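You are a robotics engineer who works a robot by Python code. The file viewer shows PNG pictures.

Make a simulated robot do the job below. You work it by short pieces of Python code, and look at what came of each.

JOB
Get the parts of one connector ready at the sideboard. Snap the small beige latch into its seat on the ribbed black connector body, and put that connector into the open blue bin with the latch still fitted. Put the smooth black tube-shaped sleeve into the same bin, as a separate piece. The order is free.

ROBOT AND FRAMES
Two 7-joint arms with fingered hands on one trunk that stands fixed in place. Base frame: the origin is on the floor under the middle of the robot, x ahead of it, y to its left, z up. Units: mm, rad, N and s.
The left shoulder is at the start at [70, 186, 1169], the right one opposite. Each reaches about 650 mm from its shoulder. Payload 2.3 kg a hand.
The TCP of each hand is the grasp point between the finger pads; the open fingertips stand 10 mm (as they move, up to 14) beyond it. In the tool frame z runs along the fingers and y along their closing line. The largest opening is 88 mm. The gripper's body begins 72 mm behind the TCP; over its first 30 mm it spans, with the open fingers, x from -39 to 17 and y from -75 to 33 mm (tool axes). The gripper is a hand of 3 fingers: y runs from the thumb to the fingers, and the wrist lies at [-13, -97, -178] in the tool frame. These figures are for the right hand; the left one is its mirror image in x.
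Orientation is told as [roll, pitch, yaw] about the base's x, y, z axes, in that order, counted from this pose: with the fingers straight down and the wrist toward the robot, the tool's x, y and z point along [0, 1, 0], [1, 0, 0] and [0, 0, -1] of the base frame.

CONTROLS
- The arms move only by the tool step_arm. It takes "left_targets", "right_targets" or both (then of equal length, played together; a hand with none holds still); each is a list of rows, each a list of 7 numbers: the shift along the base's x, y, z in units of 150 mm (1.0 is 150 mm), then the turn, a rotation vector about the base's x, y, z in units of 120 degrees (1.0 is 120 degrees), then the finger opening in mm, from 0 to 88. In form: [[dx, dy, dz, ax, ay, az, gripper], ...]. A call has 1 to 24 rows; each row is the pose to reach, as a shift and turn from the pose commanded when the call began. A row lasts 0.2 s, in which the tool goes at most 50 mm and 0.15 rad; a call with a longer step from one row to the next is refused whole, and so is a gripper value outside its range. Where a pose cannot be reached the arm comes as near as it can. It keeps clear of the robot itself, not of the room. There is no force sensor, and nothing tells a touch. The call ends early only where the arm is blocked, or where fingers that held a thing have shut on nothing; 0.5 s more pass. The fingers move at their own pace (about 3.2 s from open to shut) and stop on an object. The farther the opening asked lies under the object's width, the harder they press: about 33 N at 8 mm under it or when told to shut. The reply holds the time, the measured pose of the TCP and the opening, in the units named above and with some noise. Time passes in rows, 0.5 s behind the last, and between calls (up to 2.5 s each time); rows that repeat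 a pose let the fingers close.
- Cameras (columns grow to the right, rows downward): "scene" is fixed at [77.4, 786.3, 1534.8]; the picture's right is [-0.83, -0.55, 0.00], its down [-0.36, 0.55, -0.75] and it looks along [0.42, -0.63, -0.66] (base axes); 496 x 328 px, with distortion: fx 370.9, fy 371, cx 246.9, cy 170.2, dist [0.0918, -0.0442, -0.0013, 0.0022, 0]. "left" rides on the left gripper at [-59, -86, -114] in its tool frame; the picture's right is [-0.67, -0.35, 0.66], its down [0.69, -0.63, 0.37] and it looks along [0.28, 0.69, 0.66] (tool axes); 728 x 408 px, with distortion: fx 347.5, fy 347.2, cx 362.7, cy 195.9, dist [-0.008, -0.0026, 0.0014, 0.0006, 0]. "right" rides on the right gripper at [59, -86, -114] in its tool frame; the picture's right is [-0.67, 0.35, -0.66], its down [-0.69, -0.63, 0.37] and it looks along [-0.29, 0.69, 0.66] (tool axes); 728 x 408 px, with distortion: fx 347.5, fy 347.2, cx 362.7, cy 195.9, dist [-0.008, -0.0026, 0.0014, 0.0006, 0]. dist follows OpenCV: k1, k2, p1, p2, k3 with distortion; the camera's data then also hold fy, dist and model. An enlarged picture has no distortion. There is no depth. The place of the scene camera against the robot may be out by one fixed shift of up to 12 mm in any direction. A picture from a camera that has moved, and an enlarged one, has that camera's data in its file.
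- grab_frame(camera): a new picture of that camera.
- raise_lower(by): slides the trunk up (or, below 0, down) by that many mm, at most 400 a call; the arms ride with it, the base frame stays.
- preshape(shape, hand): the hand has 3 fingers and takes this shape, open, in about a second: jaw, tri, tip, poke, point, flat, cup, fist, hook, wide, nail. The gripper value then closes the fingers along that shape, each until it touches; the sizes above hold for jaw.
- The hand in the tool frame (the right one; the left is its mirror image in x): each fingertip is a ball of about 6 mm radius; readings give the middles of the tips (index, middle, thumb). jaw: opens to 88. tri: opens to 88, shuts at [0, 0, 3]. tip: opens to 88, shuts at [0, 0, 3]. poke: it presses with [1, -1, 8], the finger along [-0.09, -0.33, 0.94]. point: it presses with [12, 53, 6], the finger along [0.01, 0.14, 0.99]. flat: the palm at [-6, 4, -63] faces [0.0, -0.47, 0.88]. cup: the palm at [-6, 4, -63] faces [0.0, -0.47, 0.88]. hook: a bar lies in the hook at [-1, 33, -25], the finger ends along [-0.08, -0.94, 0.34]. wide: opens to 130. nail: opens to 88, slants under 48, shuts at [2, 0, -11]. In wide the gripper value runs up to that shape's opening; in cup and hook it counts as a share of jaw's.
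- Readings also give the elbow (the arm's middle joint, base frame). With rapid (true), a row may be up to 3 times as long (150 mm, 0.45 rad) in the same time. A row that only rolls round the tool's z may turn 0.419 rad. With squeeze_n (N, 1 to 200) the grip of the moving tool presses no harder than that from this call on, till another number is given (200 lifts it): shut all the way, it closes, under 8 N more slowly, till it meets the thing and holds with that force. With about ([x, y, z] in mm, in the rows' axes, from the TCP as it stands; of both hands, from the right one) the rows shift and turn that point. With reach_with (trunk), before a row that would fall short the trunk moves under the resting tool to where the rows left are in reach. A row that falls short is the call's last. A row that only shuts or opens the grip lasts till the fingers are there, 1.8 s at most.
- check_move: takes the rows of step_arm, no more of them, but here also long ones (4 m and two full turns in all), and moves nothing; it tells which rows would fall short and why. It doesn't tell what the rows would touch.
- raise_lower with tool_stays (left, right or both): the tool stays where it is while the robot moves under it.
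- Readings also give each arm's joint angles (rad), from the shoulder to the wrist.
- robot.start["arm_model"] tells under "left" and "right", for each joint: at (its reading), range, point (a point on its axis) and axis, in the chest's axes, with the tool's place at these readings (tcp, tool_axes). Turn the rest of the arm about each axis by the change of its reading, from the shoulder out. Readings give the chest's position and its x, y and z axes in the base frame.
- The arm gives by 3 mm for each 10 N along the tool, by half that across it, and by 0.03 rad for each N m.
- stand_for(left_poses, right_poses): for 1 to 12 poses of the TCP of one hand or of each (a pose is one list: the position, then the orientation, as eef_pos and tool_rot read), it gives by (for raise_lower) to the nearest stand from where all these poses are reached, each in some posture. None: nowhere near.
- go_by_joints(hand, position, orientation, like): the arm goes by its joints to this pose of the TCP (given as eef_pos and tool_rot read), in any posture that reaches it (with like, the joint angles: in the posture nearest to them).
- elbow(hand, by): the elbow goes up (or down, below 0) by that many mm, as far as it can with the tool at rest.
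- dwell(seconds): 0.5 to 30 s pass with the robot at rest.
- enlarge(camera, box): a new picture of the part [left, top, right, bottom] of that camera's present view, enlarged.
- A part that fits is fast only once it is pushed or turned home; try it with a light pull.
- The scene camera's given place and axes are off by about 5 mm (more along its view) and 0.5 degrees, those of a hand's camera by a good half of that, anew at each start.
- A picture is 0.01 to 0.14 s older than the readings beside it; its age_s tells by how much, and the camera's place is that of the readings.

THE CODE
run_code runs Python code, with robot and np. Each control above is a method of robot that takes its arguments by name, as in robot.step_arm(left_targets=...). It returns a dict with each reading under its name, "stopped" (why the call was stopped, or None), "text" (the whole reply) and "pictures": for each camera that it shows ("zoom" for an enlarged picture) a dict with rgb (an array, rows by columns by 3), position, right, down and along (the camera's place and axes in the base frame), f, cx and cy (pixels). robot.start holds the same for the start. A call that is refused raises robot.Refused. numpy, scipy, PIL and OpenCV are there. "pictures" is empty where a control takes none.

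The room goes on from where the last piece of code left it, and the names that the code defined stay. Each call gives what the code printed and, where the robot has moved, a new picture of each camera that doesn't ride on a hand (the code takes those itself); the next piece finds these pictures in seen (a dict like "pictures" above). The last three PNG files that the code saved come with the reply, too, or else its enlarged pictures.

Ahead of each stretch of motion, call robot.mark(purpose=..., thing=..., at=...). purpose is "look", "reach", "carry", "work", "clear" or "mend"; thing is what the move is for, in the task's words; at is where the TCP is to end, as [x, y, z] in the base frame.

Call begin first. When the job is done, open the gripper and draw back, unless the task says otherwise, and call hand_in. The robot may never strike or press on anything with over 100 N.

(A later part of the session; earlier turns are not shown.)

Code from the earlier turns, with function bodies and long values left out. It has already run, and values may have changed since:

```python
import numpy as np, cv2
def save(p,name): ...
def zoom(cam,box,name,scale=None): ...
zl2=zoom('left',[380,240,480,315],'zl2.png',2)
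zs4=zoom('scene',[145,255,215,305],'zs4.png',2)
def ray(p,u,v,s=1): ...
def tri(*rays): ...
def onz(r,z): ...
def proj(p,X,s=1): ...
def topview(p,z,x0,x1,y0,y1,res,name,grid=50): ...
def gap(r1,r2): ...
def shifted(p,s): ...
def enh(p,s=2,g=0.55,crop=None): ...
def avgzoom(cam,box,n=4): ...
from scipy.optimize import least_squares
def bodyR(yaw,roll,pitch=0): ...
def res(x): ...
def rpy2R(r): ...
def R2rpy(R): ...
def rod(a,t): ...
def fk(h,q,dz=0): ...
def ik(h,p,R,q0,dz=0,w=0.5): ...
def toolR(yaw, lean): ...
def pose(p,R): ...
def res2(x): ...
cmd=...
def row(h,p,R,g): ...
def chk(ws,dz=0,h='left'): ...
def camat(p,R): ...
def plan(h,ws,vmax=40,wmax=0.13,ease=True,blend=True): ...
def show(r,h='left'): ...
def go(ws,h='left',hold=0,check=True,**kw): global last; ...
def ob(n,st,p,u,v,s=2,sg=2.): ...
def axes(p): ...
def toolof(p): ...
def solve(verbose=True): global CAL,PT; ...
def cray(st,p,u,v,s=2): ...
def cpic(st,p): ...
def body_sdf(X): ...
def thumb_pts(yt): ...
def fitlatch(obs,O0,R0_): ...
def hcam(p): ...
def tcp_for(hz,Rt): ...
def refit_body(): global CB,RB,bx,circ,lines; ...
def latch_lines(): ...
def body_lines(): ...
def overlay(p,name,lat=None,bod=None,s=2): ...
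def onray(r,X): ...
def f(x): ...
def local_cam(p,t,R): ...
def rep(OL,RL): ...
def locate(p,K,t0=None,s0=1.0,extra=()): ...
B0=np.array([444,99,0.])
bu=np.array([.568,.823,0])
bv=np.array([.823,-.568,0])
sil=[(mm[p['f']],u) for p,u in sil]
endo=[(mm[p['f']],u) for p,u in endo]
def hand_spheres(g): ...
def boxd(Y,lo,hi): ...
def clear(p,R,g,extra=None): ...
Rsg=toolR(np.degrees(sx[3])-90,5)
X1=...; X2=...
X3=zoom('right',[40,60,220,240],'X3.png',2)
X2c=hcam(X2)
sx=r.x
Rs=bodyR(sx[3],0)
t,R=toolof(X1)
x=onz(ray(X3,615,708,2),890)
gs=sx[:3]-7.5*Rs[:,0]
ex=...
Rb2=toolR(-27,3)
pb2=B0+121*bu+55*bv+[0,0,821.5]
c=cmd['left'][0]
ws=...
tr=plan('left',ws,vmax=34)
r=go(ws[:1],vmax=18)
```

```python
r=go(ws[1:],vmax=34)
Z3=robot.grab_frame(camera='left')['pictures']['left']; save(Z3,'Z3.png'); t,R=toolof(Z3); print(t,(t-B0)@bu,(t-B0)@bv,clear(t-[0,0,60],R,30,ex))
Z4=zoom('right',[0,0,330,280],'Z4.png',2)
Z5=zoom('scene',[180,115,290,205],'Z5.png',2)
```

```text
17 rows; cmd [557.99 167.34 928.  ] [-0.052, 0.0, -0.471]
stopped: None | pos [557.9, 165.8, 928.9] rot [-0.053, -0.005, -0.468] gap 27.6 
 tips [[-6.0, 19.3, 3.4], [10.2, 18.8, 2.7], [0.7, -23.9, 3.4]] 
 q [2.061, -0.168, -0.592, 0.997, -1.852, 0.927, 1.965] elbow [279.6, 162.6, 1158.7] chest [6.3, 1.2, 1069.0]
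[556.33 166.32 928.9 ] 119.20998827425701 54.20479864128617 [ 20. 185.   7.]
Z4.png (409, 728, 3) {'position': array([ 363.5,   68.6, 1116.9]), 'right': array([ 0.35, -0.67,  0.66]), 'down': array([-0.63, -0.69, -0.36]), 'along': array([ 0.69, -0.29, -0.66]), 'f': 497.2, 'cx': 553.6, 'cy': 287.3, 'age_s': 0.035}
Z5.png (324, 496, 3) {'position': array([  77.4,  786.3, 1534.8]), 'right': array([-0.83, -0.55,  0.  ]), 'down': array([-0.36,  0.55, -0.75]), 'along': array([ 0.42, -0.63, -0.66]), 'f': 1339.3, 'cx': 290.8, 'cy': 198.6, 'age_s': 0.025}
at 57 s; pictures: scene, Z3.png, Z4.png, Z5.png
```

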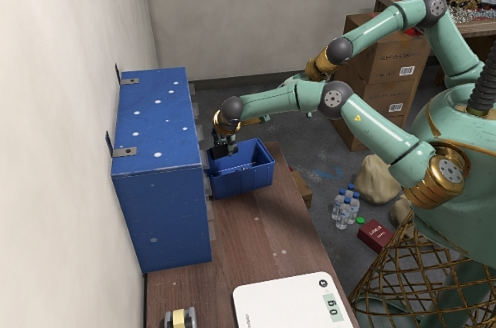

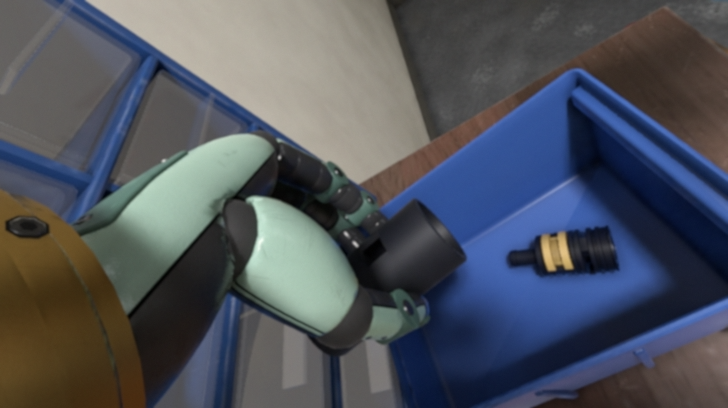

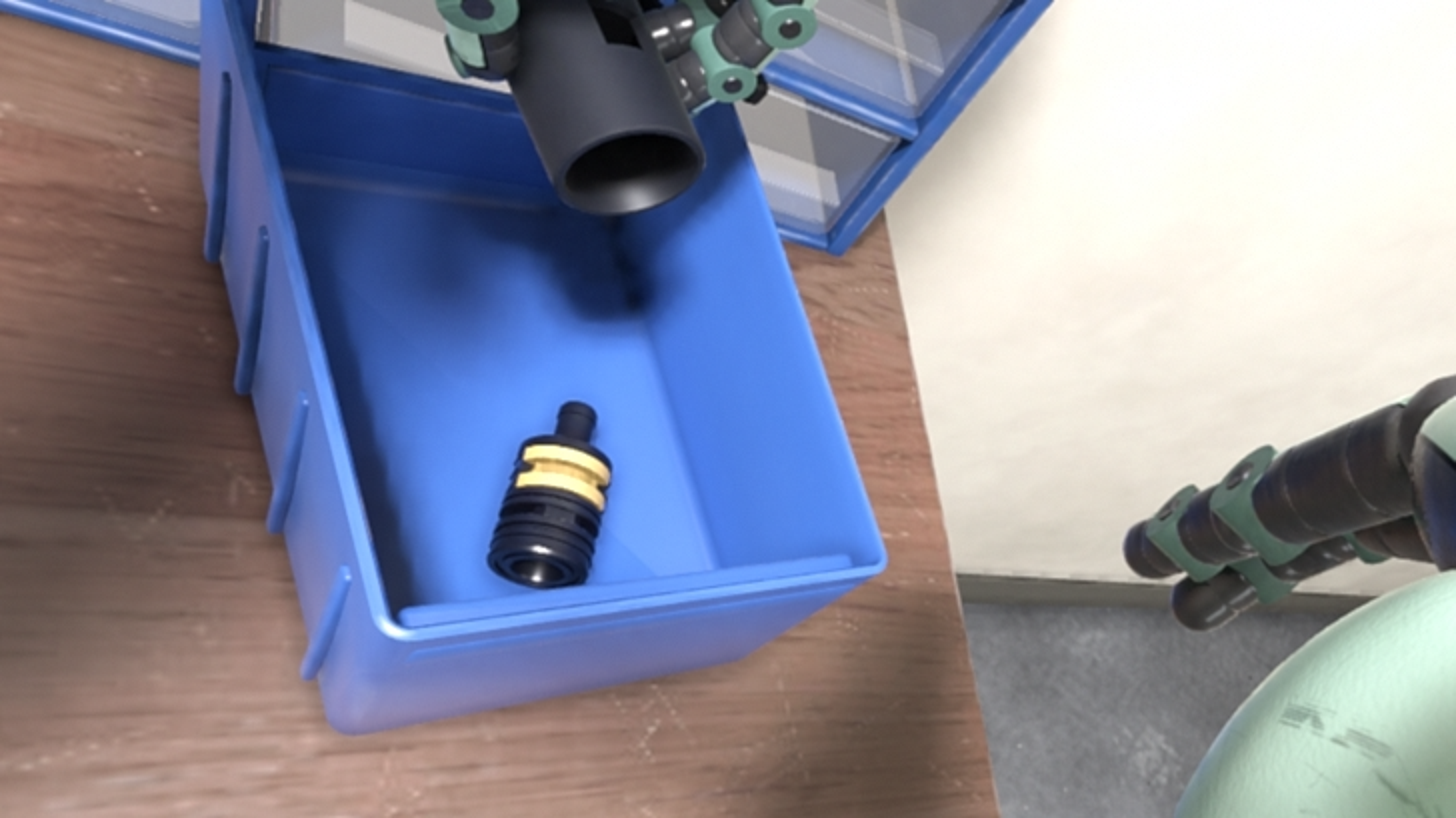

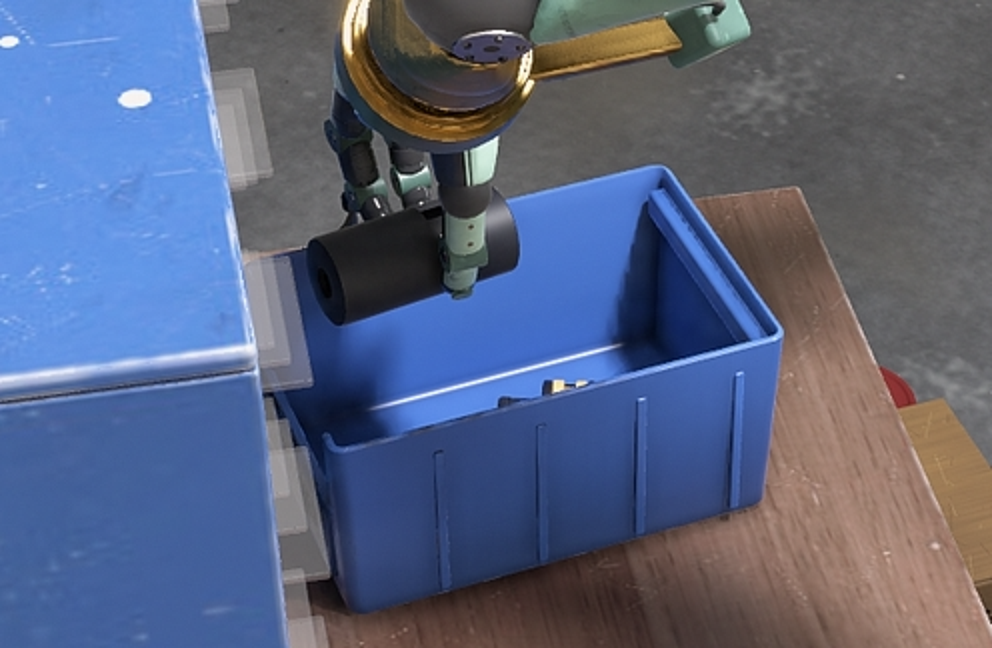

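```python
Z6=zoom('left',[500,215,630,290],'Z6.png',2)
c=cmd['left'][0]*[1,1,0]+[0,0,822.5]+1.0*bu
r=go([(c+[0,0,8],Rb2,0)],vmax=26) if False else None
c0=cmd['left'][0]
tr=[(c0+(c-c0)*s,Rb2,0) for s in (.1,.3,.55,.76,.9,.97,1)]
r=robot.step_arm(left_targets=[row('left',*t_) for t_ in tr]); cmd['left']=list(tr[-1]); show(r); print(r['text'] if r['stopped'] else '')
Z7=zoom('right',[0,0,330,280],'Z7.png',2)
if not r['stopped'] and r['left_eef_pos'][2]<826.5:
    robot.mark(purpose='clear',thing='smooth black tube-shaped sleeve',at=[500,175,960])
    tr=[(c,Rb2,42),(c+[0,0,8],Rb2,42),(c+[0,0,32],Rb2,42),(c+[0,0,66],Rb2,42),(c+[-5,0,100],Rb2,48),(c+[-28,3,125],Rb2,60),(c+[-50,6,135],Rb2,70),(c+[-58,7,138],Rb2,70)]
    rows=[row('left',*t_) for t_ in tr]; print(robot.check_move(left_targets=rows)['text'])
    r=robot.step_arm(left_targets=rows); cmd['left']=list(tr[-1]); show(r); print(r['text'] if r['stopped'] else '')
    Z8=zoom('right',[0,0,330,280],'Z8.png',2)
```

```text
Z6.png (409, 728, 3) {'position': array([ 455.4,  158.1, 1045.6]), 'right': array([-0.63, -0.47, -0.62]), 'down': array([-0.26,  0.88, -0.4 ]), 'along': array([ 0.73, -0.09, -0.67]), 'f': 1884.8, 'cx': -736.8, 'cy': -102.8, 'age_s': 0.032}
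stopped: None | pos [557.7, 167.0, 825.4] rot [-0.053, -0.007, -0.468] gap 27.6 
 tips [[-5.9, 17.8, 3.2], [10.2, 18.8, 2.7], [0.7, -23.9, 3.4]] 
 q [1.805, -0.115, -0.504, 0.939, -1.709, 0.738, 1.759] elbow [295.9, 175.1, 1102.9] chest [5.5, 1.5, 1069.3]

Z7.png (409, 728, 3) {'position': array([ 363.5,   69.4, 1117.9]), 'right': array([ 0.35, -0.67,  0.66]), 'down': array([-0.63, -0.69, -0.36]), 'along': array([ 0.69, -0.28, -0.66]), 'f': 497.2, 'cx': 553.6, 'cy': 287.3, 'age_s': 0.039}
every row is in reach
left fingertips at the last pose, as now bent (base frame): [[514.0, 160.0, 959.0], [522.0, 174.0, 958.0], [480.0, 184.0, 958.0]]
stopped: None | pos [500.5, 174.9, 961.2] rot [-0.053, -0.005, -0.468] gap 72.2 
 tips [[-5.2, 40.7, 3.8], [9.2, 39.3, 4.2], [-0.3, -41.4, 3.2]] 
 q [2.372, -0.236, -0.532, 1.471, -1.808, 0.916, 1.733] elbow [240.1, 144.4, 1215.2] chest [5.9, 1.5, 1069.2]

Z8.png (409, 728, 3) {'position': array([ 363.5,   69. , 1116. ]), 'right': array([ 0.35, -0.67,  0.65]), 'down': array([-0.63, -0.69, -0.36]), 'along': array([ 0.69, -0.28, -0.66]), 'f': 497.2, 'cx': 553.6, 'cy': 287.3, 'age_s': 0.046}
at 62 s; pictures: scene, Z6.png, Z7.png, Z8.png
```

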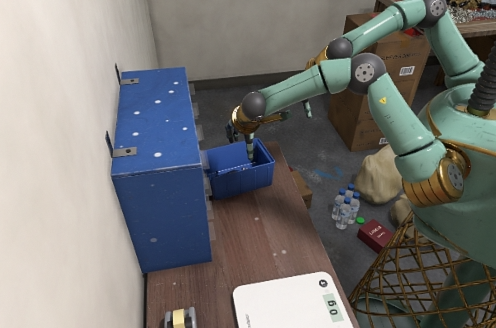

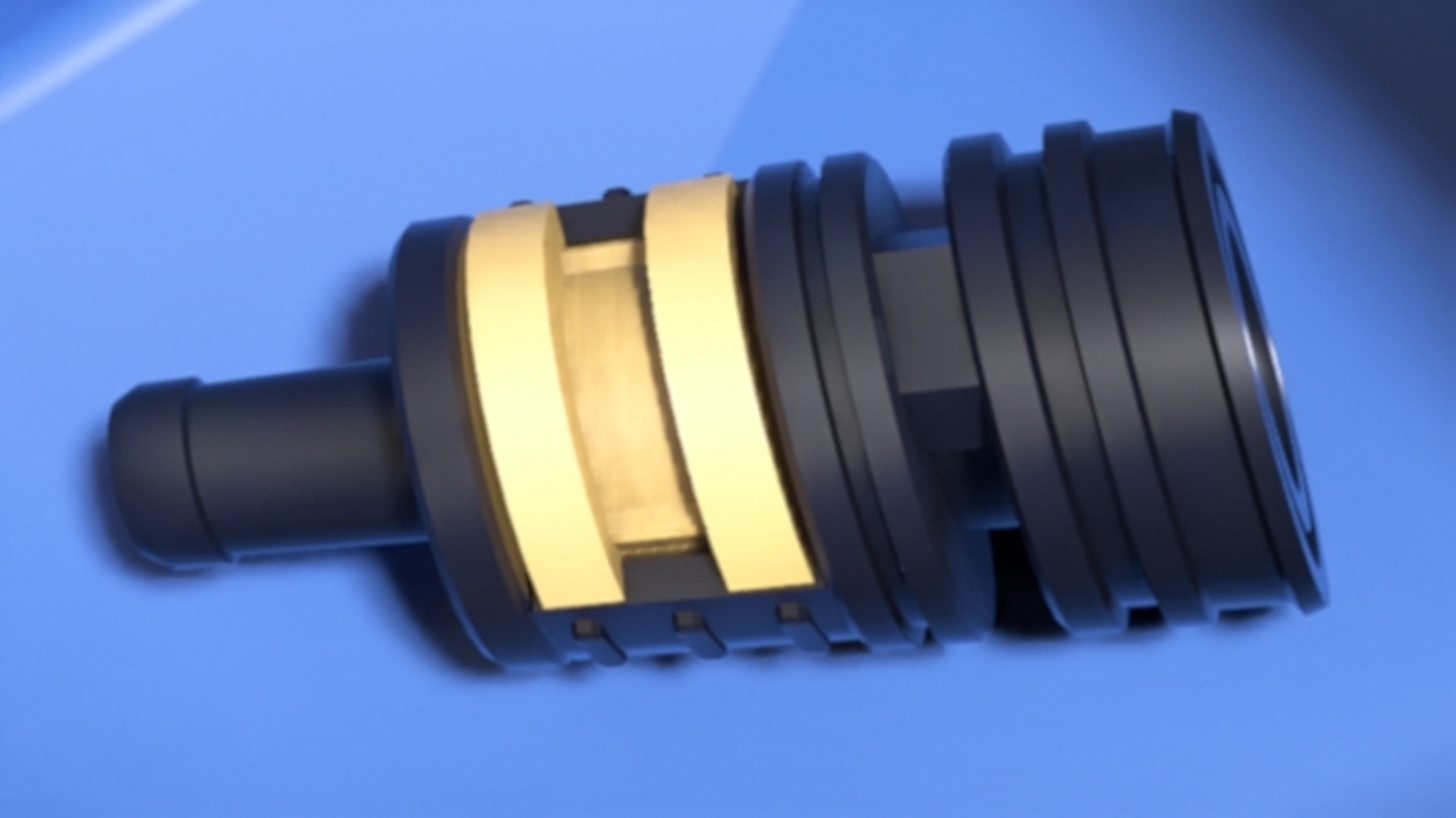

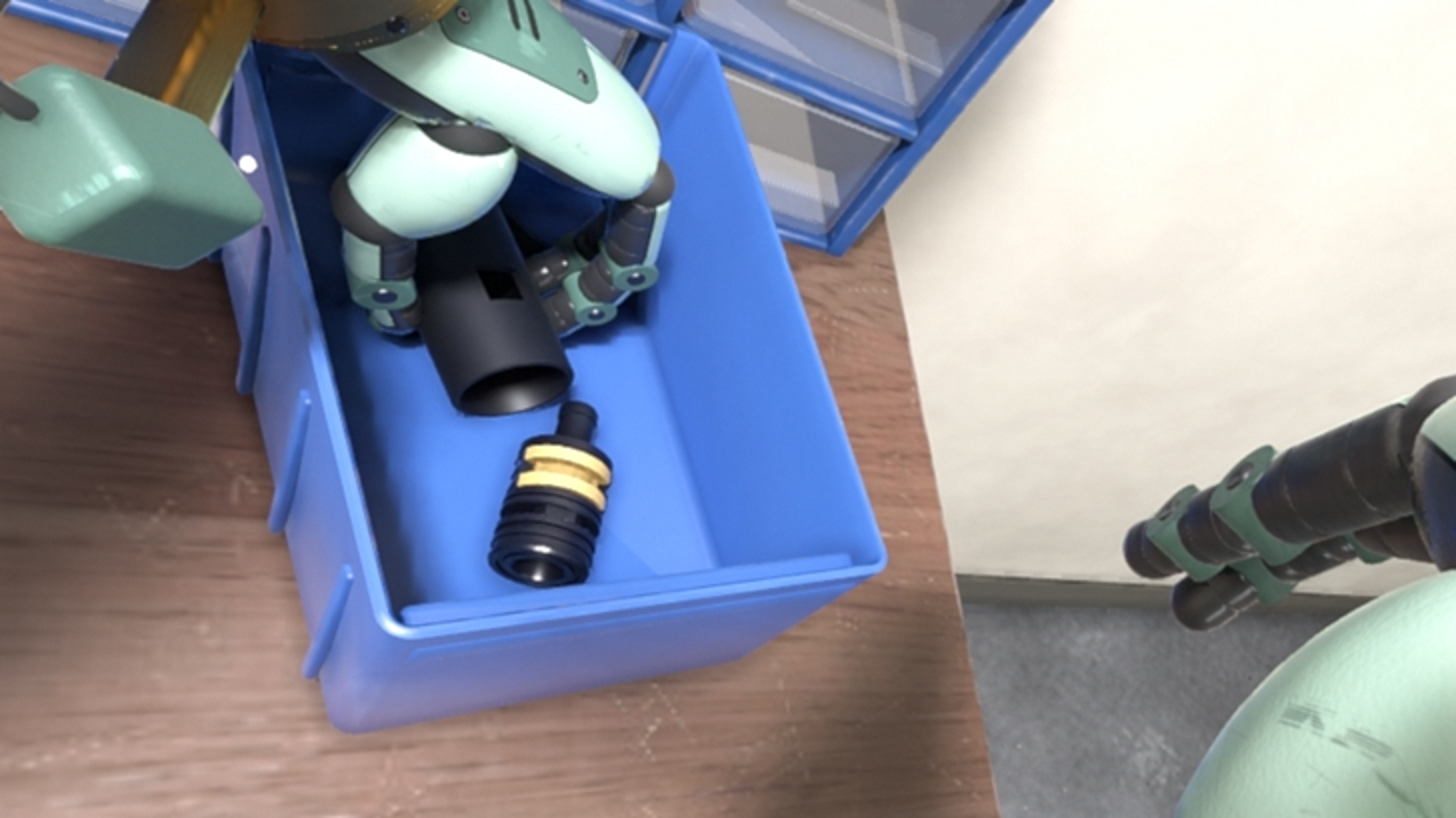

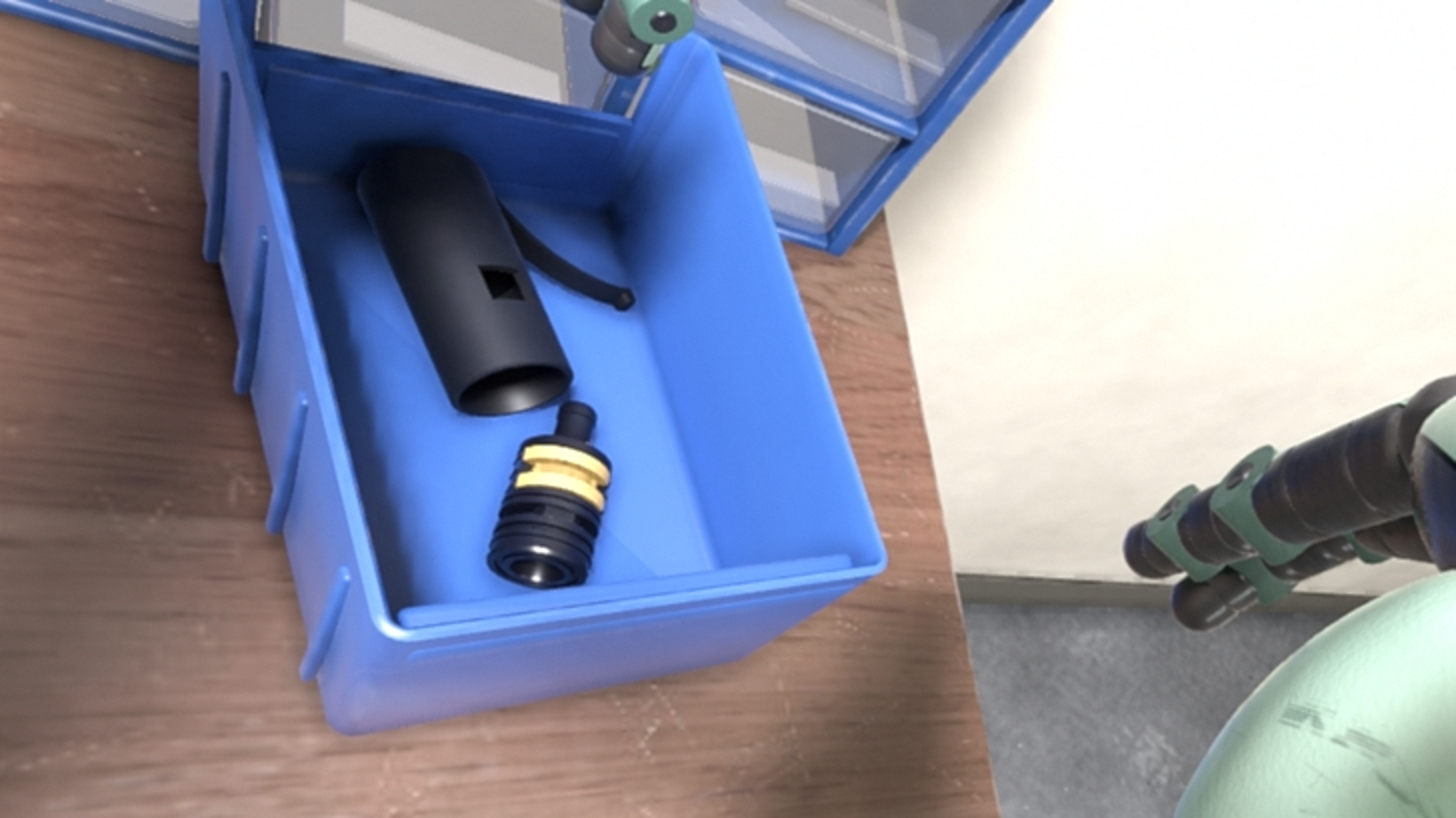

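Request:
hand_in()

```text
Handed in.
```

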